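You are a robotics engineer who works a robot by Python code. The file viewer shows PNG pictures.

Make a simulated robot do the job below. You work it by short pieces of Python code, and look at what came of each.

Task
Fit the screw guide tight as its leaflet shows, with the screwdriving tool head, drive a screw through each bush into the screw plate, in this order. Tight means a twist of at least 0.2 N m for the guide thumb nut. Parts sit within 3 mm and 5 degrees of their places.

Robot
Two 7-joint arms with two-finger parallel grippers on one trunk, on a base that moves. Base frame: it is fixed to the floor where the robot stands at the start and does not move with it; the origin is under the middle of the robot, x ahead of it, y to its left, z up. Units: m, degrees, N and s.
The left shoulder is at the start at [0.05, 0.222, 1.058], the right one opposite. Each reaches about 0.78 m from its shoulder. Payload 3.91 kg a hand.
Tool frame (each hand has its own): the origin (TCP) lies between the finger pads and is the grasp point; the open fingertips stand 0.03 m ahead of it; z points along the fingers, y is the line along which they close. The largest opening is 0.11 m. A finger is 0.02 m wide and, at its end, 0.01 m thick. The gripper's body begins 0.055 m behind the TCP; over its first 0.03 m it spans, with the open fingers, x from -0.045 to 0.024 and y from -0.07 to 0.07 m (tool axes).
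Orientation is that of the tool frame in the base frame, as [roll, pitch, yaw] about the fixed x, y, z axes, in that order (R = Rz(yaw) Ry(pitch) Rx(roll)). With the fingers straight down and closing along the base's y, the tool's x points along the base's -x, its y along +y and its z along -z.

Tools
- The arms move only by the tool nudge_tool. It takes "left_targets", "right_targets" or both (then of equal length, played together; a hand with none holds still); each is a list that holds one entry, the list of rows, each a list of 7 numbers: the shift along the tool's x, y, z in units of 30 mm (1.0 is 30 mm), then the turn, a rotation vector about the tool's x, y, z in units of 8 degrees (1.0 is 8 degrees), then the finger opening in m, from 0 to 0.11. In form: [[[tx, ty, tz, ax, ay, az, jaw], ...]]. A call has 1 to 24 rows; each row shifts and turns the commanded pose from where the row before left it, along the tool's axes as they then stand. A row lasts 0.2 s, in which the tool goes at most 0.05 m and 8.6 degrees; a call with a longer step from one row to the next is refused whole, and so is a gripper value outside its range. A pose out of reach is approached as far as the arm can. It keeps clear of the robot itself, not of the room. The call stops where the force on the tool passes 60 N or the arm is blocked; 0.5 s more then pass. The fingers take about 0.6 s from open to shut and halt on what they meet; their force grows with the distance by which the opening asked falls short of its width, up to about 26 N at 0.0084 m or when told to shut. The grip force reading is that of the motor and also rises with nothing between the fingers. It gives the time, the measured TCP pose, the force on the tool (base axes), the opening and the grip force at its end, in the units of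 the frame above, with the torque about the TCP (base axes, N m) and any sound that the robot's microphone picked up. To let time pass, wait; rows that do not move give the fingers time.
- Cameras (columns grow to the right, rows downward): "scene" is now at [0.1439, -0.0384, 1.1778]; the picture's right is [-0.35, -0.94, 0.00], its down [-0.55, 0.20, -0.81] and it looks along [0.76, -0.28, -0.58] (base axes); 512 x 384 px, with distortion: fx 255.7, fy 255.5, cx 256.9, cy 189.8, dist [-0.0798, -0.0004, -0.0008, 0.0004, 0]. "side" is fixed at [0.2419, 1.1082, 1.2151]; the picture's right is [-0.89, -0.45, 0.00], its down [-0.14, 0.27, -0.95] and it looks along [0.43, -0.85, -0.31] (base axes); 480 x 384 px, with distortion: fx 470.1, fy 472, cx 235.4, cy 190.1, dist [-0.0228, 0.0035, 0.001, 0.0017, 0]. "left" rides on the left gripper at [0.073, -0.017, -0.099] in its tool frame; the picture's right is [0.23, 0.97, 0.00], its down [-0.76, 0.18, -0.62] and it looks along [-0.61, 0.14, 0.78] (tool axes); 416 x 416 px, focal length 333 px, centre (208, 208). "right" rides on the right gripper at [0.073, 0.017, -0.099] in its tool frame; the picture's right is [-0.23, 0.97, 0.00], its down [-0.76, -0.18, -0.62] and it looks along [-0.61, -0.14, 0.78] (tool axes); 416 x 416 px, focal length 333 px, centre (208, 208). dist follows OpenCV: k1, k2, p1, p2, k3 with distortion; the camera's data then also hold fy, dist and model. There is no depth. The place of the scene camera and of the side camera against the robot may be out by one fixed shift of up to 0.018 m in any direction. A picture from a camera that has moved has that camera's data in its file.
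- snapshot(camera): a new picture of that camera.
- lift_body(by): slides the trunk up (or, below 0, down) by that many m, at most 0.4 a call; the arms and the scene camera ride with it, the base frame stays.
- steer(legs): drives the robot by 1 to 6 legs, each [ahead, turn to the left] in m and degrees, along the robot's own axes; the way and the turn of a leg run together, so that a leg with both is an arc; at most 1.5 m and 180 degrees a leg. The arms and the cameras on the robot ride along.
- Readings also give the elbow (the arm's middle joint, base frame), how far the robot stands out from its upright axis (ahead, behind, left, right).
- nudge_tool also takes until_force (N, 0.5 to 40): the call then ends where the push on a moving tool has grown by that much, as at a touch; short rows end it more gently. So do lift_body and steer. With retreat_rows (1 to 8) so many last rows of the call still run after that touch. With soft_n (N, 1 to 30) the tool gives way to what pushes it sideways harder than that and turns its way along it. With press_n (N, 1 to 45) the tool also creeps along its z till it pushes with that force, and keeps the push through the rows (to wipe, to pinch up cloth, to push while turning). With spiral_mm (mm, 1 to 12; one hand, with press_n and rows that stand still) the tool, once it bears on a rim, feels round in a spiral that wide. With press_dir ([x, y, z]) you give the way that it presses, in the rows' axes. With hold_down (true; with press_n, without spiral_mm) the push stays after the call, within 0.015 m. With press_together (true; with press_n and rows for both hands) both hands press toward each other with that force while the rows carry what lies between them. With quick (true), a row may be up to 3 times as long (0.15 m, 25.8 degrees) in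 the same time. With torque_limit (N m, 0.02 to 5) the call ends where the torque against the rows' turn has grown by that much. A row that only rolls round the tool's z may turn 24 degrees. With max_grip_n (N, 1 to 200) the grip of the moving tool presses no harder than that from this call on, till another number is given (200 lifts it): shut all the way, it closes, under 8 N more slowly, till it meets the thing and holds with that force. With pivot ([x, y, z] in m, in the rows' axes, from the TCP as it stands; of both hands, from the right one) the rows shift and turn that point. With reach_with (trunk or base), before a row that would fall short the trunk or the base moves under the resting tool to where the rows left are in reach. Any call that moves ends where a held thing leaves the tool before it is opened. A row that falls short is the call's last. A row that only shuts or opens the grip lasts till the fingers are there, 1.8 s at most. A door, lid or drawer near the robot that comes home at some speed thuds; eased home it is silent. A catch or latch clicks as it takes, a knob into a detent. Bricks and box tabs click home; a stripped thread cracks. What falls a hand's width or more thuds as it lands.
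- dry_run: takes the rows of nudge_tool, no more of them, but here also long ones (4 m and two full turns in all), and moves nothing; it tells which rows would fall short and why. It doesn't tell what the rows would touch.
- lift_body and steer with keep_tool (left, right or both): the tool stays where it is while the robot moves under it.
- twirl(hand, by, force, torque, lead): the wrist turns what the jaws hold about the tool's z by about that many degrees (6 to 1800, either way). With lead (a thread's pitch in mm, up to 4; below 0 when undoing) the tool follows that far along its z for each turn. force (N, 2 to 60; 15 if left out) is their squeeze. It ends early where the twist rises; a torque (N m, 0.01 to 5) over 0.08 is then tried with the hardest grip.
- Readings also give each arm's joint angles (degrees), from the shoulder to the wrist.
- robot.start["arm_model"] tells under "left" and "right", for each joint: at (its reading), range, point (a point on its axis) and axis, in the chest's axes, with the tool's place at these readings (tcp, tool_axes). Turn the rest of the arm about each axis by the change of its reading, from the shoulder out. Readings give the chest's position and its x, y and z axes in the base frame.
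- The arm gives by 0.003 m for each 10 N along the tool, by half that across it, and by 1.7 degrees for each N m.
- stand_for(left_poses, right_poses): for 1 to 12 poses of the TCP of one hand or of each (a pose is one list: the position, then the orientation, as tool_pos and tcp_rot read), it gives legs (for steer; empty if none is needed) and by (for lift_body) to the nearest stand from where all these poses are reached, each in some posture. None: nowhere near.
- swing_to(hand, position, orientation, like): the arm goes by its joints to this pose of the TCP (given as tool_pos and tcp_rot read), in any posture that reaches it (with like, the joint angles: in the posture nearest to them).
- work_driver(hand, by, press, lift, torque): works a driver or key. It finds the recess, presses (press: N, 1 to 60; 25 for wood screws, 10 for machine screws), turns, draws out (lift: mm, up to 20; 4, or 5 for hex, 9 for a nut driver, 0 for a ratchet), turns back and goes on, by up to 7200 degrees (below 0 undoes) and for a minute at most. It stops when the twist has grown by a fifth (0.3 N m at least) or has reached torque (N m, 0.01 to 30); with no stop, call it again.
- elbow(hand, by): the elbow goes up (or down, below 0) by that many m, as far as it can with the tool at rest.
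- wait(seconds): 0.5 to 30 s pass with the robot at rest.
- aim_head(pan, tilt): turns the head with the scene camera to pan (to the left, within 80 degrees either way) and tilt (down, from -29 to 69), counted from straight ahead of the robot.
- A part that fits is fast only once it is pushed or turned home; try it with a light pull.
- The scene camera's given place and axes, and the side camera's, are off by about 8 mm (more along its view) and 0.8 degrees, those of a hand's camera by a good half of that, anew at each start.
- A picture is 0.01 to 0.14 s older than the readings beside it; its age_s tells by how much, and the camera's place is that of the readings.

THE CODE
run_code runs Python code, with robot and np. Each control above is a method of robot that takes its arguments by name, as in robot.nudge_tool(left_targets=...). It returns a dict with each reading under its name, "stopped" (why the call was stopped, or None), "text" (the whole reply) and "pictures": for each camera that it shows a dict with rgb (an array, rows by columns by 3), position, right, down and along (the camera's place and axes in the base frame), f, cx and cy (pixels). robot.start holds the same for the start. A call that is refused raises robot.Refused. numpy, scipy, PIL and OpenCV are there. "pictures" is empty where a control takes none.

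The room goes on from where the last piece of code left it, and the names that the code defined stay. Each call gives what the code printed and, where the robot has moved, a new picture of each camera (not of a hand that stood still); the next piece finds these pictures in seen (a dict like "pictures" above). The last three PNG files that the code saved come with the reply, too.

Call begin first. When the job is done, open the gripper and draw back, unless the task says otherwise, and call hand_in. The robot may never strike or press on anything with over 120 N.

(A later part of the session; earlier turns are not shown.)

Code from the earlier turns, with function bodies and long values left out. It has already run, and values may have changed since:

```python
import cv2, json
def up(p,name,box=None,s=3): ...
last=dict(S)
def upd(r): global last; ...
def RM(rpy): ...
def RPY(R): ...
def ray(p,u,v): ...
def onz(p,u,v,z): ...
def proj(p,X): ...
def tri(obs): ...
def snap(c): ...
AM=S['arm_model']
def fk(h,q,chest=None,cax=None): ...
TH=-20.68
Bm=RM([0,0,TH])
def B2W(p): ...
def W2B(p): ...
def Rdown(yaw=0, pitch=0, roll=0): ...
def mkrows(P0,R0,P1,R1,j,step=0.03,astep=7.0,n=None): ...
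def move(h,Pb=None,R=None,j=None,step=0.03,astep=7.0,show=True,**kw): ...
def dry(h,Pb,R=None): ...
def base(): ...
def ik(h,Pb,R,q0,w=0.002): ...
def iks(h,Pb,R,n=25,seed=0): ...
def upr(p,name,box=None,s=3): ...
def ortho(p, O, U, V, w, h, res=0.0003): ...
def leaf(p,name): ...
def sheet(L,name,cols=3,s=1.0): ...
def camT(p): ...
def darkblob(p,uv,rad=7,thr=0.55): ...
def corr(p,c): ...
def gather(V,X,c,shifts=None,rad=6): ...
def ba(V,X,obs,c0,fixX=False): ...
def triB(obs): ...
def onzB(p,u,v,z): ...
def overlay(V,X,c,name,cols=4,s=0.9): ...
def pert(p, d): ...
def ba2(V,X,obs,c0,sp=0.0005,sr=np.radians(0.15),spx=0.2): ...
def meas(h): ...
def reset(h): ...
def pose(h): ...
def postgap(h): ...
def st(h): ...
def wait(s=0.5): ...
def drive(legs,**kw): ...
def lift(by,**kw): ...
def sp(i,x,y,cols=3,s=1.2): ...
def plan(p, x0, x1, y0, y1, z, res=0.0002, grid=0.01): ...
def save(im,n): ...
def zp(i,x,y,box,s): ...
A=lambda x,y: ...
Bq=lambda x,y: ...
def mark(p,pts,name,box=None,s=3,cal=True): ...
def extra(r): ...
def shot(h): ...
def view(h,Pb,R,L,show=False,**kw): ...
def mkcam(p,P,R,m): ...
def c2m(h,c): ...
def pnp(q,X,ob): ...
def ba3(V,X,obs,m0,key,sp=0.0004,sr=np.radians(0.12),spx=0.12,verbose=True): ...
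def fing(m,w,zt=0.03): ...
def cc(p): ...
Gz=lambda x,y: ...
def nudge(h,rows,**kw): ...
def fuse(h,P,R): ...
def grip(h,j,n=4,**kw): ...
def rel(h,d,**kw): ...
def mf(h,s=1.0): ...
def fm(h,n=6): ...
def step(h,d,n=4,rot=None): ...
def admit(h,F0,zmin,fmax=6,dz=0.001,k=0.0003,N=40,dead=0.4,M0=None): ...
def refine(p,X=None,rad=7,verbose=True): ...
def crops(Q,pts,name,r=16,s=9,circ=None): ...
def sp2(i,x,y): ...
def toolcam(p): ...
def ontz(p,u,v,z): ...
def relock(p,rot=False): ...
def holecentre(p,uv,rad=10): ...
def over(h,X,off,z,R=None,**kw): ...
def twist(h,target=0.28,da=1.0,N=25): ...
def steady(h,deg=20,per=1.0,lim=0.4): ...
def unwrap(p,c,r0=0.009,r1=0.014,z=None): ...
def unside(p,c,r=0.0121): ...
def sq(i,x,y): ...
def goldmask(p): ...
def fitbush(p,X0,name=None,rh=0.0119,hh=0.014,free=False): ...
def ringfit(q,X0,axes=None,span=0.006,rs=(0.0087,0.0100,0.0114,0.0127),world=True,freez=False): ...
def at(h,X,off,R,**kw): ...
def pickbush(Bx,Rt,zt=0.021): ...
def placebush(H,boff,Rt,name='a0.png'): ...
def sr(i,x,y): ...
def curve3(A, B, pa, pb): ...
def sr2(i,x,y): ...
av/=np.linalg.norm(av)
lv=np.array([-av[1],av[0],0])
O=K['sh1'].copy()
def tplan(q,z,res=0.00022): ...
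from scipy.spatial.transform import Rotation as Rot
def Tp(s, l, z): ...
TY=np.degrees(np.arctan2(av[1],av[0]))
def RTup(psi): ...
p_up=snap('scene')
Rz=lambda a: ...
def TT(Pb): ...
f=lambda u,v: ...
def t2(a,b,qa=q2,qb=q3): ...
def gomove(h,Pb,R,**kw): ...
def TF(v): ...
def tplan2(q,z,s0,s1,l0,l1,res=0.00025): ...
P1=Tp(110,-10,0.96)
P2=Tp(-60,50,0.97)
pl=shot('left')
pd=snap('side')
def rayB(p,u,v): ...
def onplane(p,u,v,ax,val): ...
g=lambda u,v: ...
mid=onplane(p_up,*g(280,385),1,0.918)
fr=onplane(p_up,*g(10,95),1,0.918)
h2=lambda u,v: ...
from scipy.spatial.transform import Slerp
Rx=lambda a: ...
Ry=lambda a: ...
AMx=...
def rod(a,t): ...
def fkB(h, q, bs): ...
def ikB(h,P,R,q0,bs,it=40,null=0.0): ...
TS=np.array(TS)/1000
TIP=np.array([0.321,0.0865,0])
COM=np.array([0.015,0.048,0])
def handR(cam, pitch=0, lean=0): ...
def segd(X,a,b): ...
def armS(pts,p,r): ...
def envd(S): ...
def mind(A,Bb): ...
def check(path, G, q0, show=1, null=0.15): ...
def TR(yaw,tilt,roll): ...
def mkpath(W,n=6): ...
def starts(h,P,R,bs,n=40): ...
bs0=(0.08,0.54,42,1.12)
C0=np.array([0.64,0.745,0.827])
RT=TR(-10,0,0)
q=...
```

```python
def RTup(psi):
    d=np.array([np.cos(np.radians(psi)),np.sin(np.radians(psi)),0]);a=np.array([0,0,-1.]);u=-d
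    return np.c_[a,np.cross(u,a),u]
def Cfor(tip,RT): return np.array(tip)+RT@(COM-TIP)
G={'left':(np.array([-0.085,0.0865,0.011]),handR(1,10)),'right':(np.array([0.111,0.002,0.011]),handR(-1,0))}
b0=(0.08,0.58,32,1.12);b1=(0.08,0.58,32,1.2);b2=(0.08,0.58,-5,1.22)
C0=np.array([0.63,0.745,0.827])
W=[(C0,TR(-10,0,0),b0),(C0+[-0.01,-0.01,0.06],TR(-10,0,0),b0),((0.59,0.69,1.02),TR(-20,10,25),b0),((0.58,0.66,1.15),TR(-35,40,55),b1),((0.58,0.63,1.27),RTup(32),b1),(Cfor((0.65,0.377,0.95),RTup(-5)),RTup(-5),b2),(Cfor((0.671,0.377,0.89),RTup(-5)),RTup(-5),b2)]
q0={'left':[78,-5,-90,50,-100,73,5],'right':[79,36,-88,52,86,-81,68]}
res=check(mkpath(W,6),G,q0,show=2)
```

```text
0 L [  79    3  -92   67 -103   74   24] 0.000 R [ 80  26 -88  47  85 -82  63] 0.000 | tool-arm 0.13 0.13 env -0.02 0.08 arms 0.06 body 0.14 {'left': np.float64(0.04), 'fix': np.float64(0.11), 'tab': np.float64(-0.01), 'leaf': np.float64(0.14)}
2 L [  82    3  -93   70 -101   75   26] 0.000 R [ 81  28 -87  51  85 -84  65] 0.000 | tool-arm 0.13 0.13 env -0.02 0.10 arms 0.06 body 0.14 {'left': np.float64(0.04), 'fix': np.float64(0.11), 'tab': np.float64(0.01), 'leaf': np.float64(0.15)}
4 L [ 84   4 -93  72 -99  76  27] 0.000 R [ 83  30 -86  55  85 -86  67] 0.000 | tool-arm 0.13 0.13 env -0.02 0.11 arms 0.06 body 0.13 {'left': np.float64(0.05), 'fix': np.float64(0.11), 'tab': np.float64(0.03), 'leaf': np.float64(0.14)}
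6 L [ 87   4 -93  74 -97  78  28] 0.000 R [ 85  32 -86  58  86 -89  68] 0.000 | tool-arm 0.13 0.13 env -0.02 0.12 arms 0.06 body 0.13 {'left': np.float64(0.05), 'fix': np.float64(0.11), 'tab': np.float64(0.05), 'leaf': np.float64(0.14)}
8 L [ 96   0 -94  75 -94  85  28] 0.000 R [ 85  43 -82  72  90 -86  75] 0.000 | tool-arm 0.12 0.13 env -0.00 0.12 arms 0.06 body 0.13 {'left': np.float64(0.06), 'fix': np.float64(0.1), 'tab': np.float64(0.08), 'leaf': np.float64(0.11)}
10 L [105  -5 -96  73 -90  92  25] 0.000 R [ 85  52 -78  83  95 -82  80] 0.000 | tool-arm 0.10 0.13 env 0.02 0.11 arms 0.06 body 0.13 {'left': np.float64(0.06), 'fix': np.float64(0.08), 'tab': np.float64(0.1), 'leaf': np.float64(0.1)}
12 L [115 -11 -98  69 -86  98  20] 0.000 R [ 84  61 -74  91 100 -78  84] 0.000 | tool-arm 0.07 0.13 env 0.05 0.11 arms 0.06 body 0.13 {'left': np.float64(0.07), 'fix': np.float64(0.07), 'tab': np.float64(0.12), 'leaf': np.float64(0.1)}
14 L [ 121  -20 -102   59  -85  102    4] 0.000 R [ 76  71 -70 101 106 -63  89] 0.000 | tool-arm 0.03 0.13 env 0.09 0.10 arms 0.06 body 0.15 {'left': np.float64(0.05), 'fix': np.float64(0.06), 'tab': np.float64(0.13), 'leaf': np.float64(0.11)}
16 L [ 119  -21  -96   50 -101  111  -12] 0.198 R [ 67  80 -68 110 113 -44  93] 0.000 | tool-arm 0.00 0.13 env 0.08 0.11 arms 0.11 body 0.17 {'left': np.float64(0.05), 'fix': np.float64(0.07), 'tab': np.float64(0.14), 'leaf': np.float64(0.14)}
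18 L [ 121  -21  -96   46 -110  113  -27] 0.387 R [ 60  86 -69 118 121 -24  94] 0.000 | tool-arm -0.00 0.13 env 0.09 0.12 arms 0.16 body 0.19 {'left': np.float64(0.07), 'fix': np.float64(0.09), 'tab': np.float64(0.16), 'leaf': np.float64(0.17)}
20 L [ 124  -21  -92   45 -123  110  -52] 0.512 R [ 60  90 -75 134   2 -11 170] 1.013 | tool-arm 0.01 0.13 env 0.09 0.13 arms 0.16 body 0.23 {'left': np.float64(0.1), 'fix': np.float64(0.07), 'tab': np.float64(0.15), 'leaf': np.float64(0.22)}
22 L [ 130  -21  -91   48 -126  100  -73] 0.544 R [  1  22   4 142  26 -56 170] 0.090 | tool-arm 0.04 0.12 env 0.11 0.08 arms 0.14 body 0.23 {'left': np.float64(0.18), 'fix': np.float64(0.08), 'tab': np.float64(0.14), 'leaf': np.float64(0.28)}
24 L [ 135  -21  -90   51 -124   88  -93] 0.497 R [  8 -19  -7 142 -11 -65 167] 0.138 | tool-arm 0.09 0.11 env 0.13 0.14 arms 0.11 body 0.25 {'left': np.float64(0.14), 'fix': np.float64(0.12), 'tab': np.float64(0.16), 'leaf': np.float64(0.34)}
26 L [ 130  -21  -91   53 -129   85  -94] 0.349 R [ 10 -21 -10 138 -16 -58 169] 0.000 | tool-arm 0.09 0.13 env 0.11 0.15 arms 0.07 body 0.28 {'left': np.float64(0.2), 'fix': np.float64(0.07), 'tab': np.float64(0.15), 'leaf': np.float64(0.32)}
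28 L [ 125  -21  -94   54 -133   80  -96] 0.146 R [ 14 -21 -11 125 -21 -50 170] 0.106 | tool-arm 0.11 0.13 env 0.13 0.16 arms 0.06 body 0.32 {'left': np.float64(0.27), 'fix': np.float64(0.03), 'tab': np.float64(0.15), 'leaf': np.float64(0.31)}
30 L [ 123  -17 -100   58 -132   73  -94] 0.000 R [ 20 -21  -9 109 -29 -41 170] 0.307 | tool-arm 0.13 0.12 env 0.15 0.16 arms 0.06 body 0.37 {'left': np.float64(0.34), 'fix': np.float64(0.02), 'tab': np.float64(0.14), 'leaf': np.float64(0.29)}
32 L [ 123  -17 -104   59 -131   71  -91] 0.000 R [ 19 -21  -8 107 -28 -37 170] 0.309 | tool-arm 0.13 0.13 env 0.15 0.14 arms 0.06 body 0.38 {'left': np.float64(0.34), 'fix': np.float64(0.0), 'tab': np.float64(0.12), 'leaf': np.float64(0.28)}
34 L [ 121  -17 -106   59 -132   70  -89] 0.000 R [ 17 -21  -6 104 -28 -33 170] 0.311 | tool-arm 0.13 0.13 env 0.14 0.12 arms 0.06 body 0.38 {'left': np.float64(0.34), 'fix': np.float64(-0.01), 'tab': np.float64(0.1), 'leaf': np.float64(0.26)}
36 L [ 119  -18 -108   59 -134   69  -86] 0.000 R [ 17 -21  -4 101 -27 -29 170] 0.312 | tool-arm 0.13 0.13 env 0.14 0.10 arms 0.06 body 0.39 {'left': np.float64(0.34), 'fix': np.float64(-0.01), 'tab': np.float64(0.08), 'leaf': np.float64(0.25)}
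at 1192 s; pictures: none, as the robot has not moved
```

```python
import time
def rodb(a,t):
    K_=np.array([[0,-a[2],a[1]],[a[2],0,-a[0]],[-a[1],a[0],0]]);return np.eye(3)+np.sin(t)[...,None,None]*K_+(1-np.cos(t))[...,None,None]*(K_@K_)
mv=lambda R,v:(R@v[...,None])[...,0] if np.ndim(v)>1 else R@v
def fkV(h,q,bs):
    m=AMx[h];R=rodb([0,0,1.],np.radians(bs[...,2]));t=bs[...,[0,1,3]].copy();pts=[]
    for i in range(7):
        p=m['pt'][i];pts.append(R@p+t);Ri=rodb(m['ax'][i],np.radians(q[...,i]-m['at'][i]));t=mv(R,p-Ri@p)+t;R=R@Ri
    return R@m['tcp']+t,R@m['Rt'],np.stack(pts,-2)
RADA=np.r_[np.full(5,0.062),np.linspace(0.058,0.046,6),0.045,0.025,0.035,0.035,0.035]
def armV(p,r,pts):
    L=[pts[...,1,:]+(pts[...,3,:]-pts[...,1,:])*s for s in np.linspace(0,1,5)]+[pts[...,3,:]+(pts[...,5,:]-pts[...,3,:])*s for s in np.linspace(0.17,1,6)]
    L+=[p+r@np.array(v) for v in ([0,0,-0.13],[0.073,0,-0.105],[-0.01,-0.045,-0.075],[-0.01,0,-0.075],[-0.01,0.045,-0.075])]
    return np.stack(L,-2)
def boxd(X,lo,hi):
    d=np.maximum(np.array(lo)-X,X-np.array(hi));return np.linalg.norm(np.clip(d,0,None),axis=-1)+np.minimum(d.max(-1),0)
def envV(X,r):
    left=boxd(X,(0.397,0.896,0),(1.6,1.0,1.9))-r
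    fix=np.minimum(boxd(X,(0.59,0.22,0),(0.86,0.45,0.926)),boxd(X,(0.577,0.47,0),(0.607,0.5,0.893)))-r
    tab=boxd(X,(0.396,-0.3,0),(1.6,1,0.802))-r
    n=np.array([-0.894,0,0.447]);leaf=np.maximum(np.maximum((X-np.array([0.915,0,0.81]))@n,X[...,1]-0.575),X[...,2]-1.08)-r
    return left,fix,tab,leaf
TSs=TS[[0,2,4,6,8,10,11,13,15,17,19,20,22,23,25,26,27,28,29,30,32,34,36,38]]
def hinge(x): return np.clip(x,0,None)
NK=13
def unpack(x):
    g=x[...,:4];k=x[...,4:].reshape(x.shape[:-1]+(NK,22));return g,k
def TRv(e): return rodb([0,0,1.],np.radians(e[...,0]))@rodb([0,1.,0],np.radians(e[...,1]))@rodb([1.,0,0],np.radians(e[...,2]))
SC=np.r_[0.01,0.01,0.01,np.ones(3),1,0.01,np.ones(14)] # x is in cm and degrees
def resid(x,cam,parts=False):
    g,k=unpack(x);k=k*SC;C=k[...,:3];RT=TRv(k[...,3:6]);sh=k.shape[:-1]
    bs=np.stack([np.full(sh,0.08),np.broadcast_to(g[...,0:1]*0.01,sh),k[...,6],k[...,7]],-1)
    o=C-RT@COM;S=o[...,None,:]+np.einsum('...ij,nj->...ni',RT,TSs[:,:3]);out={};A={}
    RL=rodb([1.,0,0],np.radians(g[...,1]))@rodb([0,1.,0],np.radians(-g[...,2]))@handR(cam[0])
    for h,q,gp,gr in (('left',k[...,8:15],np.array([-0.087,0.0865,0.011]),RL[...,None,:,:]),('right',k[...,15:22],np.array([0.111,0.002,0.011]),handR(cam[1]))):
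        p,r,pts=fkV(h,q,bs);A[h]=armV(p,r,pts);rg=AMx[h]['rg']
        out[h+'p']=(p-(o+RT@gp))*1000;E=(RT@gr)@np.swapaxes(r,-1,-2)
        out[h+'r']=np.stack([E[...,2,1]-E[...,1,2],E[...,0,2]-E[...,2,0],E[...,1,0]-E[...,0,1],0.3*(3-np.trace(E,axis1=-2,axis2=-1))],-1)*100
        lo=rg[:,0]+np.array([25,22,25,38,25,22,25]);hi=rg[:,1]-np.array([25,22,25,16,25,22,25])
        out[h+'lim']=(hinge(lo-q)+hinge(q-hi))*0.6
        out[h+'sing']=np.stack([hinge(22-np.abs(q[...,5])),hinge(14-np.abs(q[...,1]-90))],-1)*0.3
        out[h+'vel']=np.diff(q,axis=-2)*0.10
        d=np.linalg.norm(A[h][...,:11,None,:]-S[...,None,:,:],axis=-1)-RADA[:11,None]-TSs[:,3]
        out[h+'tool']=hinge(0.07-d.min(-1))*200
        ev=envV(A[h],RADA);out[h+'env']=np.concatenate([hinge(np.r_[np.full(11,0.06),np.full(5,0.025)]-e) for e in ev],-1)*200
    d=np.linalg.norm(A['left'][...,:,None,:]-A['right'][...,None,:,:],axis=-1)-RADA[:,None]-RADA
    out['arms']=hinge(0.06-d.min(-1))*200
    ev=envV(S,TSs[:,3])
    out['tleft']=hinge(0.04-ev[0])*300;out['tleaf']=hinge(0.05-ev[3])*200
    out['tfix']=hinge(0.05-ev[1][...,:NK-2,:])*200;out['ttab']=hinge(0.045-ev[2][...,1:,:])*200
    out['body']=hinge(0.27-np.linalg.norm(S[...,:2]-bs[...,None,:2],axis=-1))*200
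    out['smooth']=np.concatenate([np.diff(C,axis=-2)*30,(np.diff(RT,axis=-3)*4).reshape(sh[:-1]+(NK-1,9)),np.diff(k[...,6:7],axis=-2)*0.15,np.diff(k[...,7:8],axis=-2)*50],-1)
    out['chest']=hinge(k[...,7]-1.21)*500+hinge(1.05-k[...,7])*500
    cor=o[...,0,:]+RT[...,0,:,:]@np.array([0.194,-0.027,0])
    out['start']=np.stack([(C[...,0,2]-0.827)*1000,k[...,0,4]*3,k[...,0,5]*3,hinge(0.668-cor[...,1])*1000,hinge(0.55-C[...,0,0])*1000,(C[...,0,0]-0.77)*10,(k[...,0,3]+10)*0.1,k[...,1,4],k[...,1,5],(k[...,1,6]-k[...,0,6]),(C[...,1,0]-C[...,0,0])*300,(C[...,1,1]-C[...,0,1])*300],-1)
    tip=o+RT@TIP
    out['end']=np.concatenate([(tip[...,-1,:]-np.array([0.65,0.377,0.89]))*1000,(tip[...,-2,:]-np.array([0.65,0.377,0.98]))*1000,RT[...,-1,:2,0]*300,RT[...,-2,:2,0]*300,(RT[...,-1,:,2]-RT[...,-2,:,2])*100,k[...,-1,6:7]-k[...,-2,6:7]],-1)
    out['g']=np.stack([hinge(np.abs(g[...,1])-18)*3+g[...,1]*0.02,hinge(g[...,2]-12)*3+hinge(-g[...,2])*3,g[...,3]],-1)
    if parts: return out
    return np.concatenate([v.reshape(x.shape[:-1]+(-1,)) for v in out.values()],-1)
def solve(x,cam,it=40,tmax=40):
    lam=1.0;r=resid(x,cam);t0=time.time()
    for i in range(it):
        J=((resid(x+np.eye(len(x))*1e-3,cam)-r)/1e-3).T;H=J.T@J;gq=J.T@r;ok=False
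        for _ in range(12):
            xn=x-np.linalg.solve(H+lam*np.eye(len(x)),gq);rn=resid(xn,cam)
            if rn@rn<r@r: ok=True;break
            lam*=3
        if not ok: break
        imp=r@r-rn@rn;x,r=xn,rn;lam=max(lam/4,1e-4)
        if time.time()-t0>tmax or (imp<0.01 and lam<0.02): break
    return x,r@r,i
def init(qL,qR):
    g=np.array([52,0,5,0.]);k=np.zeros((NK,22));ts=np.linspace(0,1,NK)
    kn=np.array([[58,74,82.7,-8,0,0,28,112],[58,74,89,-8,0,0,28,112],[56,60,102,-45,0,0,5,115],[56,48,110,-90,10,30,-10,118],[60,43,120,-100,45,80,-15,120],[64,41,129,-100,90,90,-15,120],[64,41,120,-100,90,90,-15,120]])
    tk=np.array([0,1,4,6.5,9,11,12])/12
    for j in range(8):k[:,j]=np.interp(ts,tk,kn[:,j])
    q={'left':qL,'right':qR};Gs={'left':(np.array([-0.087,0.0865,0.011]),handR(CAM[0],5)),'right':(np.array([0.111,0.002,0.011]),handR(CAM[1]))}
    for i in range(NK):
        RT=TR(*k[i,3:6]);o=k[i,:3]/100-RT@COM;bs=(0.08,0.52,k[i,6],k[i,7]/100)
        for h,sl in (('left',slice(8,15)),('right',slice(15,22))):
            q[h]=ikB(h,o+RT@Gs[h][0],RT@Gs[h][1],q[h],bs,it=15,null=0.3)[0];k[i,sl]=q[h]
    return np.r_[g,k.ravel()]
def report(x,cam):
    g,k=unpack(x);print('g',g.round(1));print(k.round(0).astype(int))
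    print({n:round(float((v**2).sum()),1) for n,v in resid(x,cam,True).items()})
print(TR(-100,90,90).round(2))
CAM=(1,-1);x0=init([78,10,-90,70,-100,73,20],[79,36,-88,52,86,-81,68])
t0=time.time();x1,c,i=solve(x0,CAM,it=150,tmax=50);print(c,i,time.time()-t0);report(x1,CAM)
```

```text
[[-0.   -0.17 -0.98]
 [-0.   -0.98  0.17]
 [-1.    0.    0.  ]]
342.96212357331126 32 13.729549407958984
g [55.3 11.9 13.2  0. ]
[[  55   74   83    0    0    0   43  112   87   -2 -107   88 -110   74   52   68   45  -73   80   75  -88   75]
 [  55   74   88   -2    0    1   43  113   94   -1 -106   90 -104   74   49   70   47  -70   84   76  -93   78]
 [  57   72   94  -12    1   12   37  114  106   -1 -107   92 -100   80   44   68   49  -60   89   78  -91   83]
 [  59   69  100  -22    5   22   30  115  116   -1 -109   91  -96   84   33   66   48  -52   91   80  -87   88]
 [  61   66  106  -31   10   32   22  116  124   -1 -110   88  -95   88   21   64   45  -45   92   80  -83   93]
 [  62   61  111  -41   17   40   14  117  130   -1 -112   84  -95   91    7   61   41  -39   93   79  -79  100]
 [  64   58  114  -51   27   45    7  117  132    0 -114   81  -97   92   -8   57   34  -35   93   76  -74  109]
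 [  65   55  117  -60   37   49   -1  118  134    1 -117   77  -99   93  -24   53   27  -33   94   71  -69  118]
 [  65   52  120  -68   48   53   -8  119  136    1 -119   72 -101   93  -40   50   18  -31   95   65  -64  127]
 [  66   48  123  -75   59   56  -15  120  136    0 -121   67 -103   93  -55   48    9  -30   95   58  -59  137]
 [  65   44  126  -82   71   58  -21  121  137   -1 -122   63 -106   94  -70   46    0  -30   94   51  -54  147]
 [  63   41  129  -52   90   92  -29  121  135   -6 -125   57 -109  100  -87   40  -10  -30   95   50  -49  156]
 [  63   41  120 -137   90    8  -28  121  130   -5 -126   68 -111  101  -74   33   -3  -36   93   57  -37  148]]
{'leftp': 2.4, 'leftr': 2.4, 'leftlim': 63.8, 'leftsing': 0.0, 'leftvel': 31.7, 'lefttool': 0.0, 'leftenv': 0.5, 'rightp': 3.0, 'rightr': 4.7, 'rightlim': 58.0, 'rightsing': 0.0, 'rightvel': 23.6, 'righttool': 0.0, 'rightenv': 0.0, 'arms': 52.4, 'tleft': 0.0, 'tleaf': 0.0, 'tfix': 0.0, 'ttab': 0.0, 'body': 0.0, 'smooth': 76.4, 'chest': 1.9, 'start': 6.4, 'end': 3.7, 'g': 12.0}
at 1192 s; pictures: none, as the robot has not moved
```

```python
SOL={}
for name,CAM,qL,qR in (('A',(1,1),[78,10,-90,70,-100,73,20],[78,36,-85,52,84,-82,-113]),('B',(-1,1),[78,10,-90,70,72,-77,20],[78,36,-85,52,84,-82,-113]),('C',(-1,1),[78,10,-90,70,72,-77,20],[83,36,-97,52,-87,78,68])):
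    x1,c,i=solve(init(qL,qR),CAM,it=150,tmax=25);print(name,c,i);report(x1,CAM);SOL[name]=(x1,CAM)
```

```text
A 133.5279355072712 33
g [40.5 18.   1.2  0. ]
[[  55   75   83   -1    0    0   48  109   89   -1 -104   64 -103   81   19   79   23  -79   48   78  -88 -107]
 [  55   75   88   -7    0    0   47  111   93    1 -102   66 -100   83   12   82   26  -77   55   79  -93  -98]
 [  58   71   95  -17    0    8   41  111  101    3 -102   70 -102   86    9   84   30  -73   64   79  -93  -89]
 [  60   67  101  -27    2   16   35  112  108    5 -102   74 -104   88    5   85   33  -68   73   79  -91  -80]
 [  62   61  106  -39    6   24   27  113  115    6 -103   77 -105   91    0   84   36  -63   82   79  -88  -71]
 [  63   58  110  -51   13   31   20  114  120    9 -106   79 -109   91  -11   80   36  -59   89   76  -81  -57]
 [  64   55  113  -61   23   37   14  114  125   11 -108   81 -112   89  -23   76   34  -57   96   70  -75  -42]
 [  65   53  116  -70   34   42    9  115  130   12 -110   81 -115   89  -36   72   31  -55  101   63  -68  -26]
 [  65   50  120  -76   47   45    4  115  134   11 -112   80 -117   89  -49   69   26  -53  104   54  -62  -12]
 [  64   47  123  -81   61   48   -1  116  138    8 -114   79 -118   89  -61   65   21  -51  107   44  -57    2]
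 [  63   44  127  -83   75   52   -6  116  141    4 -116   76 -119   90  -74   61   14  -50  108   35  -52   14]
 [  62   41  129  -74   90   65  -10  117  143   -1 -119   74 -120   91  -86   56    7  -47  108   25  -46   26]
 [  62   41  120  -74   90   64  -10  114  140   -1 -122   82 -122   93  -75   48   10  -51  108   20  -38   26]]
{'leftp': 0.0, 'leftr': 0.0, 'leftlim': 0.1, 'leftsing': 0.0, 'leftvel': 19.3, 'lefttool': 0.0, 'leftenv': 0.0, 'rightp': 0.0, 'rightr': 0.0, 'rightlim': 0.0, 'rightsing': 0.0, 'rightvel': 34.6, 'righttool': 0.0, 'rightenv': 0.0, 'arms': 0.0, 'tleft': 0.1, 'tleaf': 0.0, 'tfix': 0.0, 'ttab': 0.0, 'body': 0.0, 'smooth': 73.4, 'chest': 0.0, 'start': 5.8, 'end': 0.1, 'g': 0.1}
B 134.5614184473133 30
g [40.6 18.   0.5  0. ]
[[  55   75   83   -1    0    0   48  109   86   -1 -100   63   74  -84   18   79   23  -79   48   78  -88 -107]
 [  55   75   88   -7    0    0   47  111   91    1  -98   65   76  -86   11   82   26  -77   56   79  -93  -98]
 [  58   71   95  -18    0    8   41  111   98    3  -98   70   75  -88    8   84   30  -73   65   79  -93  -89]
 [  60   67  101  -28    1   16   35  112  105    5  -98   73   73  -91    4   86   33  -69   73   79  -91  -80]
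 [  63   60  106  -39    5   24   27  113  111    6 -100   76   71  -93   -1   84   37  -64   82   78  -88  -71]
 [  64   57  109  -52   13   31   20  113  117    9 -102   79   67  -93  -12   80   37  -60   90   75  -81  -57]
 [  64   55  113  -62   22   37   14  114  122   12 -104   80   64  -91  -25   77   34  -57   96   69  -75  -41]
 [  65   53  116  -71   34   42    9  114  127   12 -106   80   61  -90  -38   73   31  -55  101   62  -69  -25]
 [  65   50  120  -77   47   46    4  115  131   11 -108   80   59  -90  -50   69   27  -53  105   53  -63  -10]
 [  64   47  123  -82   60   49   -1  115  136    8 -110   78   58  -90  -63   65   21  -51  107   43  -58    3]
 [  64   44  127  -84   75   52   -5  116  139    4 -113   76   57  -91  -75   61   15  -49  108   33  -53   16]
 [  62   41  129  -74   90   65   -9  116  141   -1 -117   73   57  -91  -87   56    8  -47  109   24  -48   27]
 [  63   41  120  -75   90   65   -9  114  138   -1 -120   82   56  -93  -76   48   11  -51  109   18  -40   28]]
{'leftp': 0.0, 'leftr': 0.0, 'leftlim': 0.1, 'leftsing': 0.0, 'leftvel': 19.5, 'lefttool': 0.0, 'leftenv': 0.0, 'rightp': 0.0, 'rightr': 0.0, 'rightlim': 0.0, 'rightsing': 0.0, 'rightvel': 35.2, 'righttool': 0.0, 'rightenv': 0.0, 'arms': 0.0, 'tleft': 0.1, 'tleaf': 0.0, 'tfix': 0.0, 'ttab': 0.0, 'body': 0.0, 'smooth': 73.6, 'chest': 0.0, 'start': 5.8, 'end': 0.1, 'g': 0.1}
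C 204.5693565717547 39
g [54.8 18.4 12.1  0. ]
[[  55   75   83   -2    0    0   42  112   87   -2 -108   87   66  -78   50   69   41  -74   77 -106   88   77]
 [  55   75   88   -5    0    0   42  113   94   -1 -107   90   72  -78   47   71   44  -71   82 -104   93   81]
 [  56   72   94  -14    2   10   37  114  105   -1 -108   92   77  -82   41   70   47  -62   87 -102   92   86]
 [  58   69  100  -23    6   19   30  115  114   -1 -109   91   80  -86   32   68   46  -54   89 -100   90   90]
 [  60   66  106  -32   11   27   23  116  122   -1 -110   89   82  -90   21   66   44  -47   90  -99   87   95]
 [  62   61  111  -42   18   35   15  117  128   -1 -112   86   83  -92    8   63   41  -41   91  -99   82  101]
 [  63   58  114  -52   28   40    7  118  132    0 -115   83   81  -93   -8   59   35  -37   92 -102   77  109]
 [  64   55  117  -60   38   45    0  118  134    1 -117   79   79  -93  -24   55   28  -34   93 -105   71  118]
 [  65   51  120  -68   49   49   -7  119  136    1 -119   75   77  -93  -39   52   20  -32   94 -110   66  127]
 [  65   48  123  -75   61   52  -14  120  137    0 -121   70   75  -93  -55   49   12  -31   95 -115   60  137]
 [  65   44  126  -80   73   55  -21  121  138   -1 -122   66   72  -93  -70   47    3  -30   94 -121   55  146]
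 [  63   41  129  -47   90   94  -28  121  136   -5 -124   61   70  -98  -86   42   -7  -30   95 -123   49  154]
 [  63   41  120 -136   90    5  -28  119  132   -3 -125   70   68  -99  -76   36   -2  -34   94 -119   41  148]]
{'leftp': 0.2, 'leftr': 1.0, 'leftlim': 33.5, 'leftsing': 0.0, 'leftvel': 28.5, 'lefttool': 0.0, 'leftenv': 0.4, 'rightp': 0.5, 'rightr': 2.5, 'rightlim': 30.5, 'rightsing': 0.0, 'rightvel': 20.1, 'righttool': 0.0, 'rightenv': 0.0, 'arms': 0.0, 'tleft': 0.0, 'tleaf': 0.0, 'tfix': 0.0, 'ttab': 0.0, 'body': 0.0, 'smooth': 75.4, 'chest': 0.9, 'start': 5.9, 'end': 2.6, 'g': 2.6}
at 1192 s; pictures: none, as the robot has not moved
```

```python
def fit2(A,Bq):
    A=np.array(A,float);Bq=np.array(Bq,float);a=A-A.mean(0);b=Bq-Bq.mean(0)
    th=np.arctan2((a[:,0]*b[:,1]-a[:,1]*b[:,0]).sum(),(a*b).sum());R=np.array([[np.cos(th),-np.sin(th)],[np.sin(th),np.cos(th)]])
    t=Bq.mean(0)-R@A.mean(0);return np.degrees(th),t,(A@R.T+t-Bq).round(1)
def settool(th,t):
    global O,av,lv,TY
    O=O+av*t[0]/1000+lv*t[1]/1000;av=Rz(th)@av;lv=Rz(th)@lv;TY=np.degrees(np.arctan2(av[1],av[0]));print('O',O,'yaw',TY)
FT=dict(chF=(-18.4,92.8,0.851),chR=(-64.3,92.2,0.851),plR=(-69.3,11.4,0.852),spEndR=(-25.7,-11,0.851),sh1=(-0.8,-0.5,0.852))
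th,t,e=fit2([FT[k][:2] for k in ('chF','chR','plR','spEndR','sh1')]+[(-184,86.7)],[(-16.5,83),(-62.7,80),(-62.9,0),(-18.4,-20.3),(6.4,-8.5),(-180.7,68.8)]);print(th,t,e)
settool(th,t)
gomove('left',Tp(-90,55,0.95),Rdown(TY+180,-30),step=0.015,astep=4)
st('right');print(W2B(last['right_elbow']))
drive([[0,20]],keep_tool='left');st('left');print(W2B(last['left_elbow']))
r=lift(-0.06,keep_tool='left');st('left');print(W2B(last['left_elbow']),r['stopped']);st('right')
```

```text
3.0139237550529123 [ 6.9132 -8.1941] [[ 0.2  0.5]
 [ 0.6  0.5]
 [ 0.  -0.5]
 [ 0.2 -0.2]
 [-0.3 -0.2]
 [-0.7 -0.1]]
O [0.753 0.708 0.852] yaw -7.426220819905495
left B [0.671  0.7742 0.9501] meas-est [ 1.  -0.1  0.6] z [ 0.496 -0.064 -0.866] yaw 172.57 F [ 0.1  0.1 -1. ] M [-0.01 -0.01 -0.01] w 0.1099 gf 0.1 q [15, 120, -67, 99, -58, 12, 1] gap 0.099 stop None
   elbow [0.376 0.795 1.32 ]
right B [0.2059 0.0272 1.08  ] meas-est [-1.4  0.3  0.8] z [ 0.004  0.003 -1.   ] yaw -35.12 F [ 0.1  0.  -0.6] M [-0.02  0.02  0.  ] w 0.1102 gf 0.0 q [93, 65, -75, 129, 102, -102, 65] gap 0.33 stop None
[-0.046  -0.0958  1.2017]
base B [0.0798 0.4092] heading -15.020000000000003 chest 1.1879 stands [0.51, 0.293, 0.579, 0.548]
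left B [0.6713 0.7731 0.9489] meas-est [0. 0. 0.] z [ 0.489 -0.066 -0.869] yaw 172.28 F [ 0.2 -0.2  0.6] M [0.01 0.01 0.  ] w 0.1099 gf 0.1 q [-38, 121, -2, 90, -69, 20, 15] gap 0.073 stop None
[0.355  0.824  1.2967]
base B [0.0798 0.4092] heading -15.020000000000003 chest 1.1294 stands [0.51, 0.293, 0.579, 0.548]
left B [0.6714 0.7739 0.9513] meas-est [0. 0. 0.] z [ 0.49  -0.065 -0.869] yaw 172.38 F [-0.4  0.8  1.2] M [-0.01  0.02  0.  ] w 0.1099 gf 0.0 q [-26, 121, -4, 92, -66, 29, 12] gap 0.073 stop None
[0.3335 0.8324 1.2598] None
right B [0.3271 0.0941 1.0222] meas-est [0. 0. 0.] z [ 0.004  0.002 -1.   ] yaw -15.32 F [-0.4  0.1 -1.6] M [-0.01 -0.    0.02] w 0.1102 gf 0.1 q [93, 65, -75, 129, 102, -102, 65] gap 0.279 stop None
at 1199 s; pictures: scene, right, left, side
```

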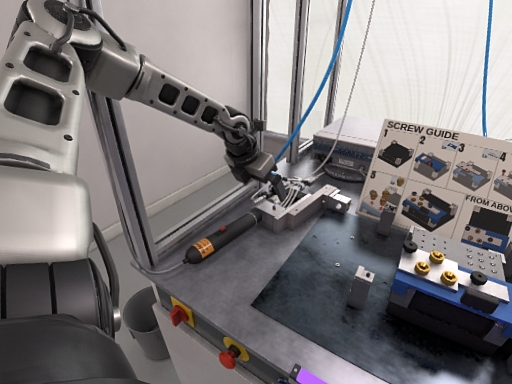

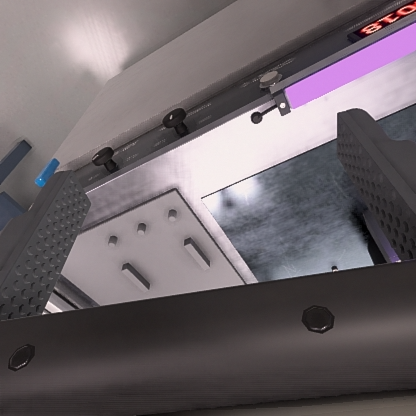

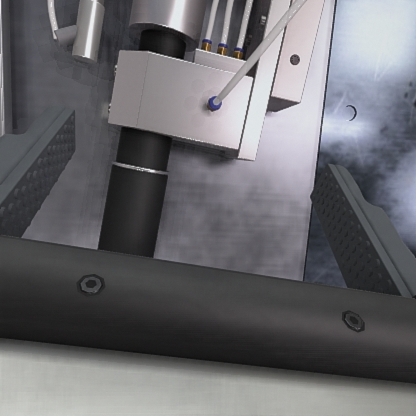

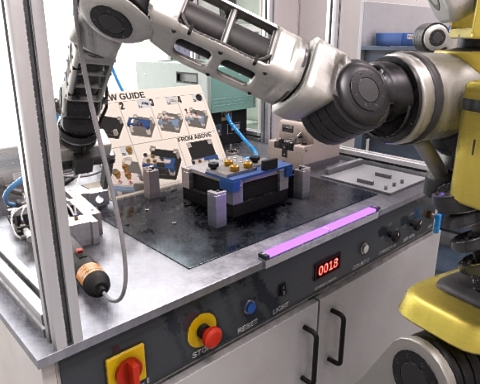

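```python
def curbs():
    x,y,hd=last['robot x, y, heading'];c=W2B(np.array(last['chest position']));return (c[0],c[1],hd-TH,c[2])
def curq(h): return np.array(last[h+'_joint angles'],float)
CAB=(np.array([0.40,0.79,0.87]),np.array([0.417,0.80,1.83]))
def simmove(h,P0,R0,P1,R1,q,bs0,bs1=None,n=10,show=2):
    sl=Slerp([0,1],Rot.from_matrix([R0,R1]));bs1=bs0 if bs1 is None else bs1
    for i in range(1,n+1):
        t=i/n;q,e,pts,p,r=ikB(h,np.array(P0)*(1-t)+np.array(P1)*t,sl(t).as_matrix(),q,np.array(bs0)*(1-t)+np.array(bs1)*t);A=armS(pts,p,r)
        if show and (i%show==0): print('  ',q.round(0).astype(int),'%.3f'%e,'elb',pts[3].round(2),'env %.3f'%min(envd(A).values()),'cab %.3f'%(segd(A[:,:3],*CAB)-A[:,3]).min())
    return q
bs=curbs();P,R=pose('left');P=W2B(P);R=Bm.T@R
Pm=np.array([0.56,0.52,1.03]);Rm=Bm.T@Rdown(172,-20)
q=simmove('left',P,R,Pm,Rm,curq('left'),bs)
bs1=(bs[0],bs[1],5,bs[3]);print('turn');q=simmove('left',Pm,Rm,Pm,Rm,q,bs,bs1)
print('targets')
for m,qq,e in starts('left',Pm,Rm,bs1,30): print('   ',round(m),qq.round(0),e.round(2))
```

```text
[-24 130  -6 102 -67  28  24] 0.000 elb [0.33 0.81 1.29] env 0.049 cab -0.043
   [-22 138  -5 109 -67  27  34] 0.000 elb [0.33 0.77 1.33] env 0.076 cab -0.006
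   [-22 145   0 114 -65  29  42] 0.000 elb [0.33 0.75 1.35] env 0.102 cab 0.025
   [-22 145  11 118 -69  38  53] 0.000 elb [0.33 0.74 1.35] env 0.105 cab 0.030
   [-26 145  25 118 -70  48  62] 0.000 elb [0.35 0.73 1.34] env 0.107 cab 0.025
turn
   [-34 145  34 115 -72  52  62] 0.000 elb [0.35 0.75 1.33] env 0.097 cab 0.016
   [-42 145  45 111 -76  57  62] 0.000 elb [0.35 0.76 1.31] env 0.084 cab 0.007
   [-53 145  59 107 -81  64  62] 0.005 elb [0.35 0.77 1.27] env 0.069 cab -0.004
   [-64 145  73 103 -87  73  60] 0.057 elb [0.35 0.79 1.24] env 0.054 cab -0.006
   [-64 145  74 100 -86  72  59] 0.205 elb [0.32 0.81 1.24] env 0.053 cab 0.005
targets
    40 [ 111.   28. -102.   99.  -89.   75.   58.] [0.35 0.78 1.22]
    34 [ 104.   29.  -93.   99.   86.  -81. -122.] [0.36 0.78 1.2 ]
at 1199 s; pictures: none, as the robot has not moved
```

```python
Pm=np.array([0.47,0.60,1.02]);Rm=Bm.T@Rdown(172,-15)
q=simmove('left',P,R,Pm,Rm,curq('left'),bs)
def simjoint(h,q0,q1,bs0,bs1=None,n=10):
    bs1=bs0 if bs1 is None else bs1
    for t in np.linspace(0,1,n+1):
        qq=np.array(q0)*(1-t)+np.array(q1)*t;p,r,pts,_=fkB(h,qq,np.array(bs0)*(1-t)+np.array(bs1)*t);A=armS(pts,p,r)
        print('  ',qq.round(0).astype(int),'tcp',p.round(2),'elb',pts[3].round(2),'env %.3f'%min(envd(A).values()),'cab %.3f'%(segd(A[:,:3],*CAB)-A[:,3]).min())
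bs1=(bs[0],bs[1],5,bs[3]);print('turn');simjoint('left',q,q,bs,bs1,4)
p1,r1,_,_=fkB('left',q,bs1)
Pt=np.array([0.47,0.60,1.04]);Rt=Bm.T@Rdown(172,-10)
U=starts('left',Pt,Rt,bs1,30)
for m,qq,e in U: print('   ',round(m),qq.round(0),e.round(2))
qt=[u[1] for u in U if u[1][4]<0 and u[1][1]<90][0]
simjoint('left',q,qt,bs1)
```

```text
[-18 128 -11 104 -68  29  22] 0.000 elb [0.32 0.82 1.29] env 0.043 cab -0.043
   [-13 135 -14 114 -68  29  30] 0.000 elb [0.3  0.8  1.33] env 0.070 cab -0.019
   [ -9 141 -13 123 -66  30  36] 0.000 elb [0.28 0.78 1.35] env 0.099 cab 0.016
   [ -5 145  -9 131 -63  33  41] 0.000 elb [0.27 0.77 1.37] env 0.123 cab 0.049
   [ -1 145  -1 137 -62  41  49] 0.000 elb [0.25 0.77 1.37] env 0.133 cab 0.074
turn
   [ -1 145  -1 137 -62  41  49] tcp [0.47 0.6  1.02] elb [0.25 0.77 1.37] env 0.133 cab 0.074
   [ -1 145  -1 137 -62  41  49] tcp [0.45 0.63 1.02] elb [0.22 0.78 1.37] env 0.146 cab 0.076
   [ -1 145  -1 137 -62  41  49] tcp [0.43 0.67 1.02] elb [0.19 0.79 1.37] env 0.151 cab 0.048
   [ -1 145  -1 137 -62  41  49] tcp [0.41 0.7  1.02] elb [0.15 0.8  1.37] env 0.126 cab 0.029
   [ -1 145  -1 137 -62  41  49] tcp [0.38 0.72 1.02] elb [0.12 0.81 1.37] env 0.110 cab 0.034
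    29 [ 115.   46. -100.  115.  -79.   85.   55.] [0.29 0.85 1.22]
    26 [ 108.   47.  -92.  115.   98.  -89. -124.] [0.29 0.85 1.2 ]
    8 [ -46.  139.   57.  115.  111.  -70. -129.] [0.27 0.83 1.29]
    6 [-43. 141.  53. 115. -67.  67.  49.] [0.26 0.82 1.3 ]
   [ -1 145  -1 137 -62  41  49] tcp [0.38 0.72 1.02] elb [0.12 0.81 1.37] env 0.110 cab 0.034
   [ 10 135 -11 135 -63  45  50] tcp [0.38 0.76 1.04] elb [0.07 0.84 1.34] env 0.084 cab -0.017
   [ 22 125 -21 133 -65  49  50] tcp [0.38 0.78 1.04] elb [0.04 0.88 1.29] env 0.047 cab 0.007
   [ 33 115 -30 131 -67  54  51] tcp [0.38 0.78 1.03] elb [0.03 0.9  1.24] env 0.029 cab 0.021
   [ 45 106 -40 128 -69  58  51] tcp [0.39 0.77 1.02] elb [0.04 0.92 1.19] env 0.031 cab 0.014
   [ 57  96 -50 126 -70  63  52] tcp [0.41 0.74 1.01] elb [0.08 0.93 1.15] env 0.051 cab -0.003
   [ 68  86 -60 124 -72  67  53] tcp [0.43 0.7  1.01] elb [0.12 0.93 1.12] env 0.057 cab -0.012
   [ 80  76 -70 122 -74  71  53] tcp [0.44 0.67 1.01] elb [0.17 0.92 1.12] env 0.064 cab -0.006
   [ 92  66 -80 120 -76  76  54] tcp [0.45 0.63 1.01] elb [0.22 0.91 1.14] env 0.064 cab 0.001
   [103  56 -90 118 -78  80  54] tcp [0.46 0.61 1.02] elb [0.26 0.88 1.17] env 0.061 cab 0.010
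   [ 115   46 -100  115  -79   85   55] tcp [0.47 0.6  1.04] elb [0.29 0.85 1.22] env 0.055 cab 0.020
at 1199 s; pictures: none, as the robot has not moved
```

```python
Pm=np.array([0.48,0.56,1.02]);Rm=Bm.T@Rdown(172,-15)
q=simmove('left',P,R,Pm,Rm,curq('left'),bs,show=10)
for Pt in ([0.50,0.45,1.04],[0.55,0.42,1.04]):
    Rt=Bm.T@Rdown(165,-10)
    U=starts('left',np.array(Pt),Rt,bs,30)
    qt=[u[1] for u in U if u[1][4]<0 and u[1][1]<90][0]
    simjoint('left',q,qt,bs)
st('right')
```

```text
[-10 145  12 134 -64  44  59] 0.000 elb [0.29 0.75 1.37] env 0.118 cab 0.066
   [-10 145  12 134 -64  44  59] tcp [0.48 0.56 1.02] elb [0.29 0.75 1.37] env 0.118 cab 0.066
   [  2 135   0 133 -66  48  60] tcp [0.5  0.61 1.04] elb [0.25 0.81 1.34] env 0.111 cab 0.049
   [ 15 125 -11 131 -67  52  61] tcp [0.5  0.64 1.05] elb [0.22 0.85 1.3 ] env 0.093 cab 0.025
   [ 28 115 -22 129 -69  56  62] tcp [0.5  0.65 1.04] elb [0.21 0.88 1.24] env 0.071 cab -0.000
   [ 40 105 -33 128 -70  60  64] tcp [0.5  0.64 1.03] elb [0.23 0.9  1.19] env 0.054 cab -0.016
   [ 53  95 -45 126 -72  65  65] tcp [0.51 0.6  1.02] elb [0.26 0.9  1.15] env 0.042 cab -0.022
   [ 66  85 -56 124 -73  69  66] tcp [0.51 0.56 1.01] elb [0.3  0.88 1.12] env 0.027 cab -0.027
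   [ 78  75 -67 122 -75  73  68] tcp [0.5  0.52 1.01] elb [0.35 0.86 1.12] env 0.002 cab -0.039
   [ 91  65 -78 121 -76  77  69] tcp [0.5  0.48 1.02] elb [0.39 0.82 1.14] env 0.011 cab -0.047
   [104  55 -89 119 -78  81  70] tcp [0.5  0.46 1.03] elb [0.42 0.78 1.17] env 0.049 cab -0.047
   [ 116   45 -101  117  -79   86   71] tcp [0.5  0.45 1.04] elb [0.43 0.74 1.23] env 0.090 cab -0.008
   [-10 145  12 134 -64  44  59] tcp [0.48 0.56 1.02] elb [0.29 0.75 1.37] env 0.118 cab 0.066
   [  2 134   0 131 -66  48  59] tcp [0.5  0.61 1.05] elb [0.25 0.81 1.34] env 0.107 cab 0.044
   [ 15 123 -11 128 -67  52  60] tcp [0.52 0.65 1.05] elb [0.23 0.86 1.29] env 0.084 cab 0.014
   [ 27 113 -22 125 -69  56  60] tcp [0.52 0.66 1.04] elb [0.22 0.89 1.23] env 0.058 cab -0.017
   [ 39 102 -34 122 -70  60  61] tcp [0.53 0.65 1.02] elb [0.24 0.9  1.18] env 0.039 cab -0.032
   [ 52  91 -45 119 -72  64  62] tcp [0.54 0.61 1.01] elb [0.27 0.89 1.13] env 0.027 cab -0.045
   [ 64  80 -57 116 -73  68  62] tcp [0.54 0.56 1.  ] elb [0.32 0.87 1.11] env 0.015 cab -0.045
   [ 77  69 -68 113 -75  72  63] tcp [0.55 0.51 1.  ] elb [0.37 0.84 1.11] env 0.000 cab -0.038
   [ 89  59 -79 110 -77  76  63] tcp [0.54 0.47 1.01] elb [0.41 0.8  1.13] env 0.034 cab -0.053
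   [102  48 -91 106 -78  80  64] tcp [0.54 0.43 1.02] elb [0.44 0.75 1.17] env 0.079 cab -0.012
   [ 114   37 -102  103  -80   84   65] tcp [0.55 0.42 1.04] elb [0.44 0.71 1.23] env 0.126 cab 0.032
right B [0.3271 0.0941 1.0222] meas-est [0. 0. 0.] z [ 0.004  0.002 -1.   ] yaw -15.32 F [-0.4  0.1 -1.6] M [-0.01 -0.    0.02] w 0.1102 gf 0.1 q [93, 65, -75, 129, 102, -102, 65] gap 0.279 stop None
at 1199 s; pictures: none, as the robot has not moved
```

```python
resid0=resid
def resid(x,cam,parts=False):
    out=resid0(x,cam,True);g,k=unpack(x)
    out['fixstart']=np.stack([(k[...,0,0]-STG[0])*5,(k[...,0,1]-STG[1])*10,(k[...,0,3]-STG[2])*3,hinge(g[...,1]-10)*3,(g[...,0]-BY)*WBY],-1)
    out['start'][...,3]=0
    if parts: return out
    return np.concatenate([v.reshape(x.shape[:-1]+(-1,)) for v in out.values()],-1)
xA,CAM=SOL['A']
for STG,BY,WBY in (((56,75.5,-3),45,0),((56,75.5,-3),45,10),((59,75.5,-3),45,0)):
    x1,c,i=solve(xA,CAM,it=100,tmax=20);print(STG,c,i);report(x1,CAM);SOL[(STG,WBY)]=x1
```

```text
(56, 75.5, -3) 140.90279213138876 32
g [38.1 10.1 12.   0. ]
[[  56   75   83   -3    0    0   52  112   85   -1 -103   56  -99   65    5   73   21  -66   40   66  -88 -109]
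 [  56   75   88   -6    0    0   52  113   89    0 -102   58  -96   68    3   74   25  -65   48   67  -93 -104]
 [  58   73   93  -15    6   10   46  114   97    2 -104   62  -97   75   -1   72   27  -57   57   70  -91  -96]
 [  59   70   99  -23   12   19   40  115  105    3 -106   65  -98   81   -6   69   29  -51   66   72  -88  -88]
 [  60   67  104  -29   19   27   34  116  114    3 -107   68  -99   88  -11   65   29  -44   74   74  -84  -80]
 [  62   64  110  -38   27   35   27  116  121    5 -109   69 -101   91  -21   62   27  -40   82   72  -78  -69]
 [  63   61  114  -48   35   40   20  117  125    6 -111   71 -103   91  -33   58   23  -38   89   66  -72  -56]
 [  63   57  117  -57   44   45   14  118  130    7 -113   71 -104   91  -44   55   19  -37   95   59  -67  -42]
 [  64   53  121  -65   54   49    8  119  134    6 -114   72 -106   91  -55   52   15  -37  100   50  -61  -28]
 [  64   49  124  -71   65   53    3  119  138    5 -116   72 -107   92  -65   49   10  -39  104   39  -56  -13]
 [  63   45  127  -76   77   58   -3  120  140    2 -118   72 -109   92  -75   46    4  -41  106   28  -52    1]
 [  63   41  129  -74   90   67   -9  121  141   -2 -120   72 -110   93  -85   43   -2  -43  107   15  -47   16]
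 [  63   41  120  -75   90   66   -8  118  138   -1 -122   81 -112   94  -74   35    1  -45  105   12  -38   15]]
{'leftp': 0.0, 'leftr': 0.0, 'leftlim': 0.6, 'leftsing': 0.0, 'leftvel': 16.8, 'lefttool': 0.0, 'leftenv': 0.0, 'rightp': 0.1, 'rightr': 0.0, 'rightlim': 0.2, 'rightsing': 0.0, 'rightvel': 35.0, 'righttool': 0.0, 'rightenv': 0.0, 'arms': 0.0, 'tleft': 7.1, 'tleaf': 0.0, 'tfix': 0.1, 'ttab': 0.0, 'body': 0.0, 'smooth': 71.8, 'chest': 0.0, 'start': 6.4, 'end': 0.1, 'g': 0.0, 'fixstart': 2.6}
(56, 75.5, -3) 146.52191868161148 10
g [45.  10.1  8.1  0. ]
[[  56   75   83   -3    0    0   48  114   85   -1 -105   66 -101   69   20   69   31  -69   57   69  -88 -105]
 [  56   75   88   -6    0    0   48  115   89    0 -103   68  -99   72   16   71   34  -67   64   71  -93  -99]
 [  59   71   95  -17    2    9   41  116   97    1 -103   70  -99   78   11   71   36  -61   71   72  -93  -93]
 [  62   67  101  -27    5   17   34  116  105    2 -103   72  -99   83    6   72   37  -55   77   73  -91  -86]
 [  63   62  107  -37    9   25   26  117  113    2 -103   73  -99   88    0   70   38  -49   83   74  -89  -79]
 [  65   59  111  -49   17   33   19  117  118    5 -106   73 -102   90  -12   66   36  -44   89   71  -82  -67]
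 [  65   56  114  -59   27   39   12  118  123    7 -108   74 -104   90  -25   62   31  -42   95   66  -75  -53]
 [  66   54  117  -68   38   44    6  118  128    7 -111   74 -107   91  -38   58   26  -40   99   58  -69  -39]
 [  65   51  120  -75   50   49    0  118  132    6 -113   73 -109   91  -50   54   20  -40  103   49  -63  -25]
 [  65   48  124  -81   62   53   -5  119  136    5 -115   73 -111   92  -62   51   13  -41  105   38  -57  -11]
 [  64   44  127  -85   76   57  -10  119  139    2 -117   73 -113   92  -74   48    6  -42  106   27  -53    4]
 [  63   41  129  -78   90   71  -15  120  141   -2 -119   72 -115   93  -85   45   -2  -43  106   14  -48   19]
 [  63   41  120  -79   90   70  -15  117  138   -2 -122   80 -116   94  -75   37    1  -46  105   11  -39   18]]
{'leftp': 0.3, 'leftr': 0.1, 'leftlim': 0.5, 'leftsing': 0.0, 'leftvel': 18.8, 'lefttool': 0.0, 'leftenv': 0.0, 'rightp': 0.6, 'rightr': 0.2, 'rightlim': 0.1, 'rightsing': 0.0, 'rightvel': 33.5, 'righttool': 0.0, 'rightenv': 0.0, 'arms': 0.0, 'tleft': 7.2, 'tleaf': 0.0, 'tfix': 0.0, 'ttab': 0.0, 'body': 0.0, 'smooth': 76.1, 'chest': 0.0, 'start': 6.4, 'end': 0.1, 'g': 0.0, 'fixstart': 2.5}
(59, 75.5, -3) 145.73754401415883 21
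g [43.8 10.1 12.   0. ]
[[  59   75   83   -3    0    0   47  112   84   -1 -102   60 -103   68   15   72   22  -66   40   66  -88 -115]
 [  59   75   88   -6    0    0   47  114   88    0 -100   62 -100   70   12   74   26  -64   47   67  -93 -109]
 [  62   71   94  -16    3    9   40  115   96    1 -101   65 -100   76    8   74   28  -58   56   69  -93 -102]
 [  63   68  101  -25    6   17   34  116  104    2 -102   67 -100   81    3   73   30  -52   64   71  -92  -95]
 [  65   63  107  -34   10   26   27  117  112    3 -103   69 -100   86   -3   71   31  -46   72   72  -90  -86]
 [  66   60  111  -45   19   33   20  117  118    5 -106   70 -102   87  -15   66   29  -41   80   70  -83  -74]
 [  66   57  114  -56   28   39   13  118  123    7 -109   71 -104   88  -28   61   26  -38   87   65  -76  -60]
 [  66   55  117  -65   39   44    7  119  128    8 -111   71 -105   88  -40   57   21  -37   94   59  -69  -45]
 [  66   52  121  -72   51   49    1  119  132    7 -113   72 -107   89  -52   52   16  -37   99   50  -62  -31]
 [  65   48  124  -78   63   53   -4  120  136    5 -115   72 -108   91  -63   49   11  -39  103   40  -56  -16]
 [  64   45  127  -82   76   57   -9  120  139    2 -117   72 -109   92  -74   46    5  -41  105   28  -51    0]
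 [  63   41  129  -77   90   70  -14  121  141   -2 -120   72 -110   93  -84   42   -2  -43  106   16  -46   15]
 [  63   41  120  -78   90   69  -14  118  137   -1 -122   80 -112   94  -74   35    1  -45  104   13  -37   14]]
{'leftp': 0.0, 'leftr': 0.0, 'leftlim': 0.7, 'leftsing': 0.0, 'leftvel': 18.1, 'lefttool': 0.0, 'leftenv': 0.0, 'rightp': 0.0, 'rightr': 0.0, 'rightlim': 0.2, 'rightsing': 0.0, 'rightvel': 36.7, 'righttool': 0.0, 'rightenv': 0.0, 'arms': 0.0, 'tleft': 7.1, 'tleaf': 0.0, 'tfix': 0.1, 'ttab': 0.0, 'body': 0.0, 'smooth': 74.8, 'chest': 0.0, 'start': 5.2, 'end': 0.1, 'g': 0.0, 'fixstart': 2.6}
at 1199 s; pictures: none, as the robot has not moved
```

```python
pd=snap('side');bs=curbs()
def onvplane(p,u,v,o,n):
    c,d=rayB(p,u,v);return c+d*((np.array(o)-c)@n)/(d@n)
hd=np.radians(bs[2]);fw=np.array([np.cos(hd),np.sin(hd),0]);lf=np.array([-np.sin(hd),np.cos(hd),0]);o=np.array([bs[0],bs[1],0])
for off in (0,0.05,0.1):
    X=onvplane(pd,401,307,o+lf*off,lf);Y=onvplane(pd,389,375,o+lf*off,lf);print(off,'cap',round((X-o)@fw,3),X[2].round(3),'joint',round((Y-o)@fw,3),Y[2].round(3))
print('estop',onplane(pd,212,337,0,0.355),'reset',onplane(pd,250,307,0,0.39),'main',onplane(pd,130,370,0,0.37))
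gomove('left',[0.55,0.66,1.02],Rdown(172,-20),step=0.02,astep=4,j=0.06)
drive([[-0.16,0]]);st('left');print(W2B(last['left_elbow']))
pd=snap('side');up(pd,'a.png',None,2.2)
```

```text
0 cap 0.12 0.741 joint 0.129 0.582
0.05 cap 0.077 0.779 joint 0.085 0.633
0.1 cap 0.035 0.816 joint 0.042 0.683
estop [0.355  0.6983 0.7442] reset [0.39   0.5758 0.7341] main [0.37   0.8447 0.7483]
left B [0.55   0.6602 1.0193] meas-est [-0.   0.2 -0.7] z [ 0.34  -0.048 -0.939] yaw 172.07 F [ 0.6  1.2 -0.3] M [-0.   -0.02 -0.01] w 0.0599 gf 0.0 q [-3, 131, -5, 122, -71, 44, 39] gap 0.136 stop None
   elbow [0.272 0.818 1.324]
base B [-0.08    0.4482] heading -15.219999999999999 chest 1.1281 stands [0.445, 0.293, 0.517, 0.548]
left B [0.3969 0.7017 1.0181] meas-est [0. 0. 0.] z [ 0.339 -0.045 -0.94 ] yaw 172.11 F [-0.6  0.7 -0.1] M [0.03 0.02 0.03] w 0.0599 gf 0.0 q [-3, 131, -5, 122, -70, 45, 39] gap 0.189 stop None
[0.1204 0.8562 1.3255]
at 1203 s; pictures: scene, right, left, side, a.png
```

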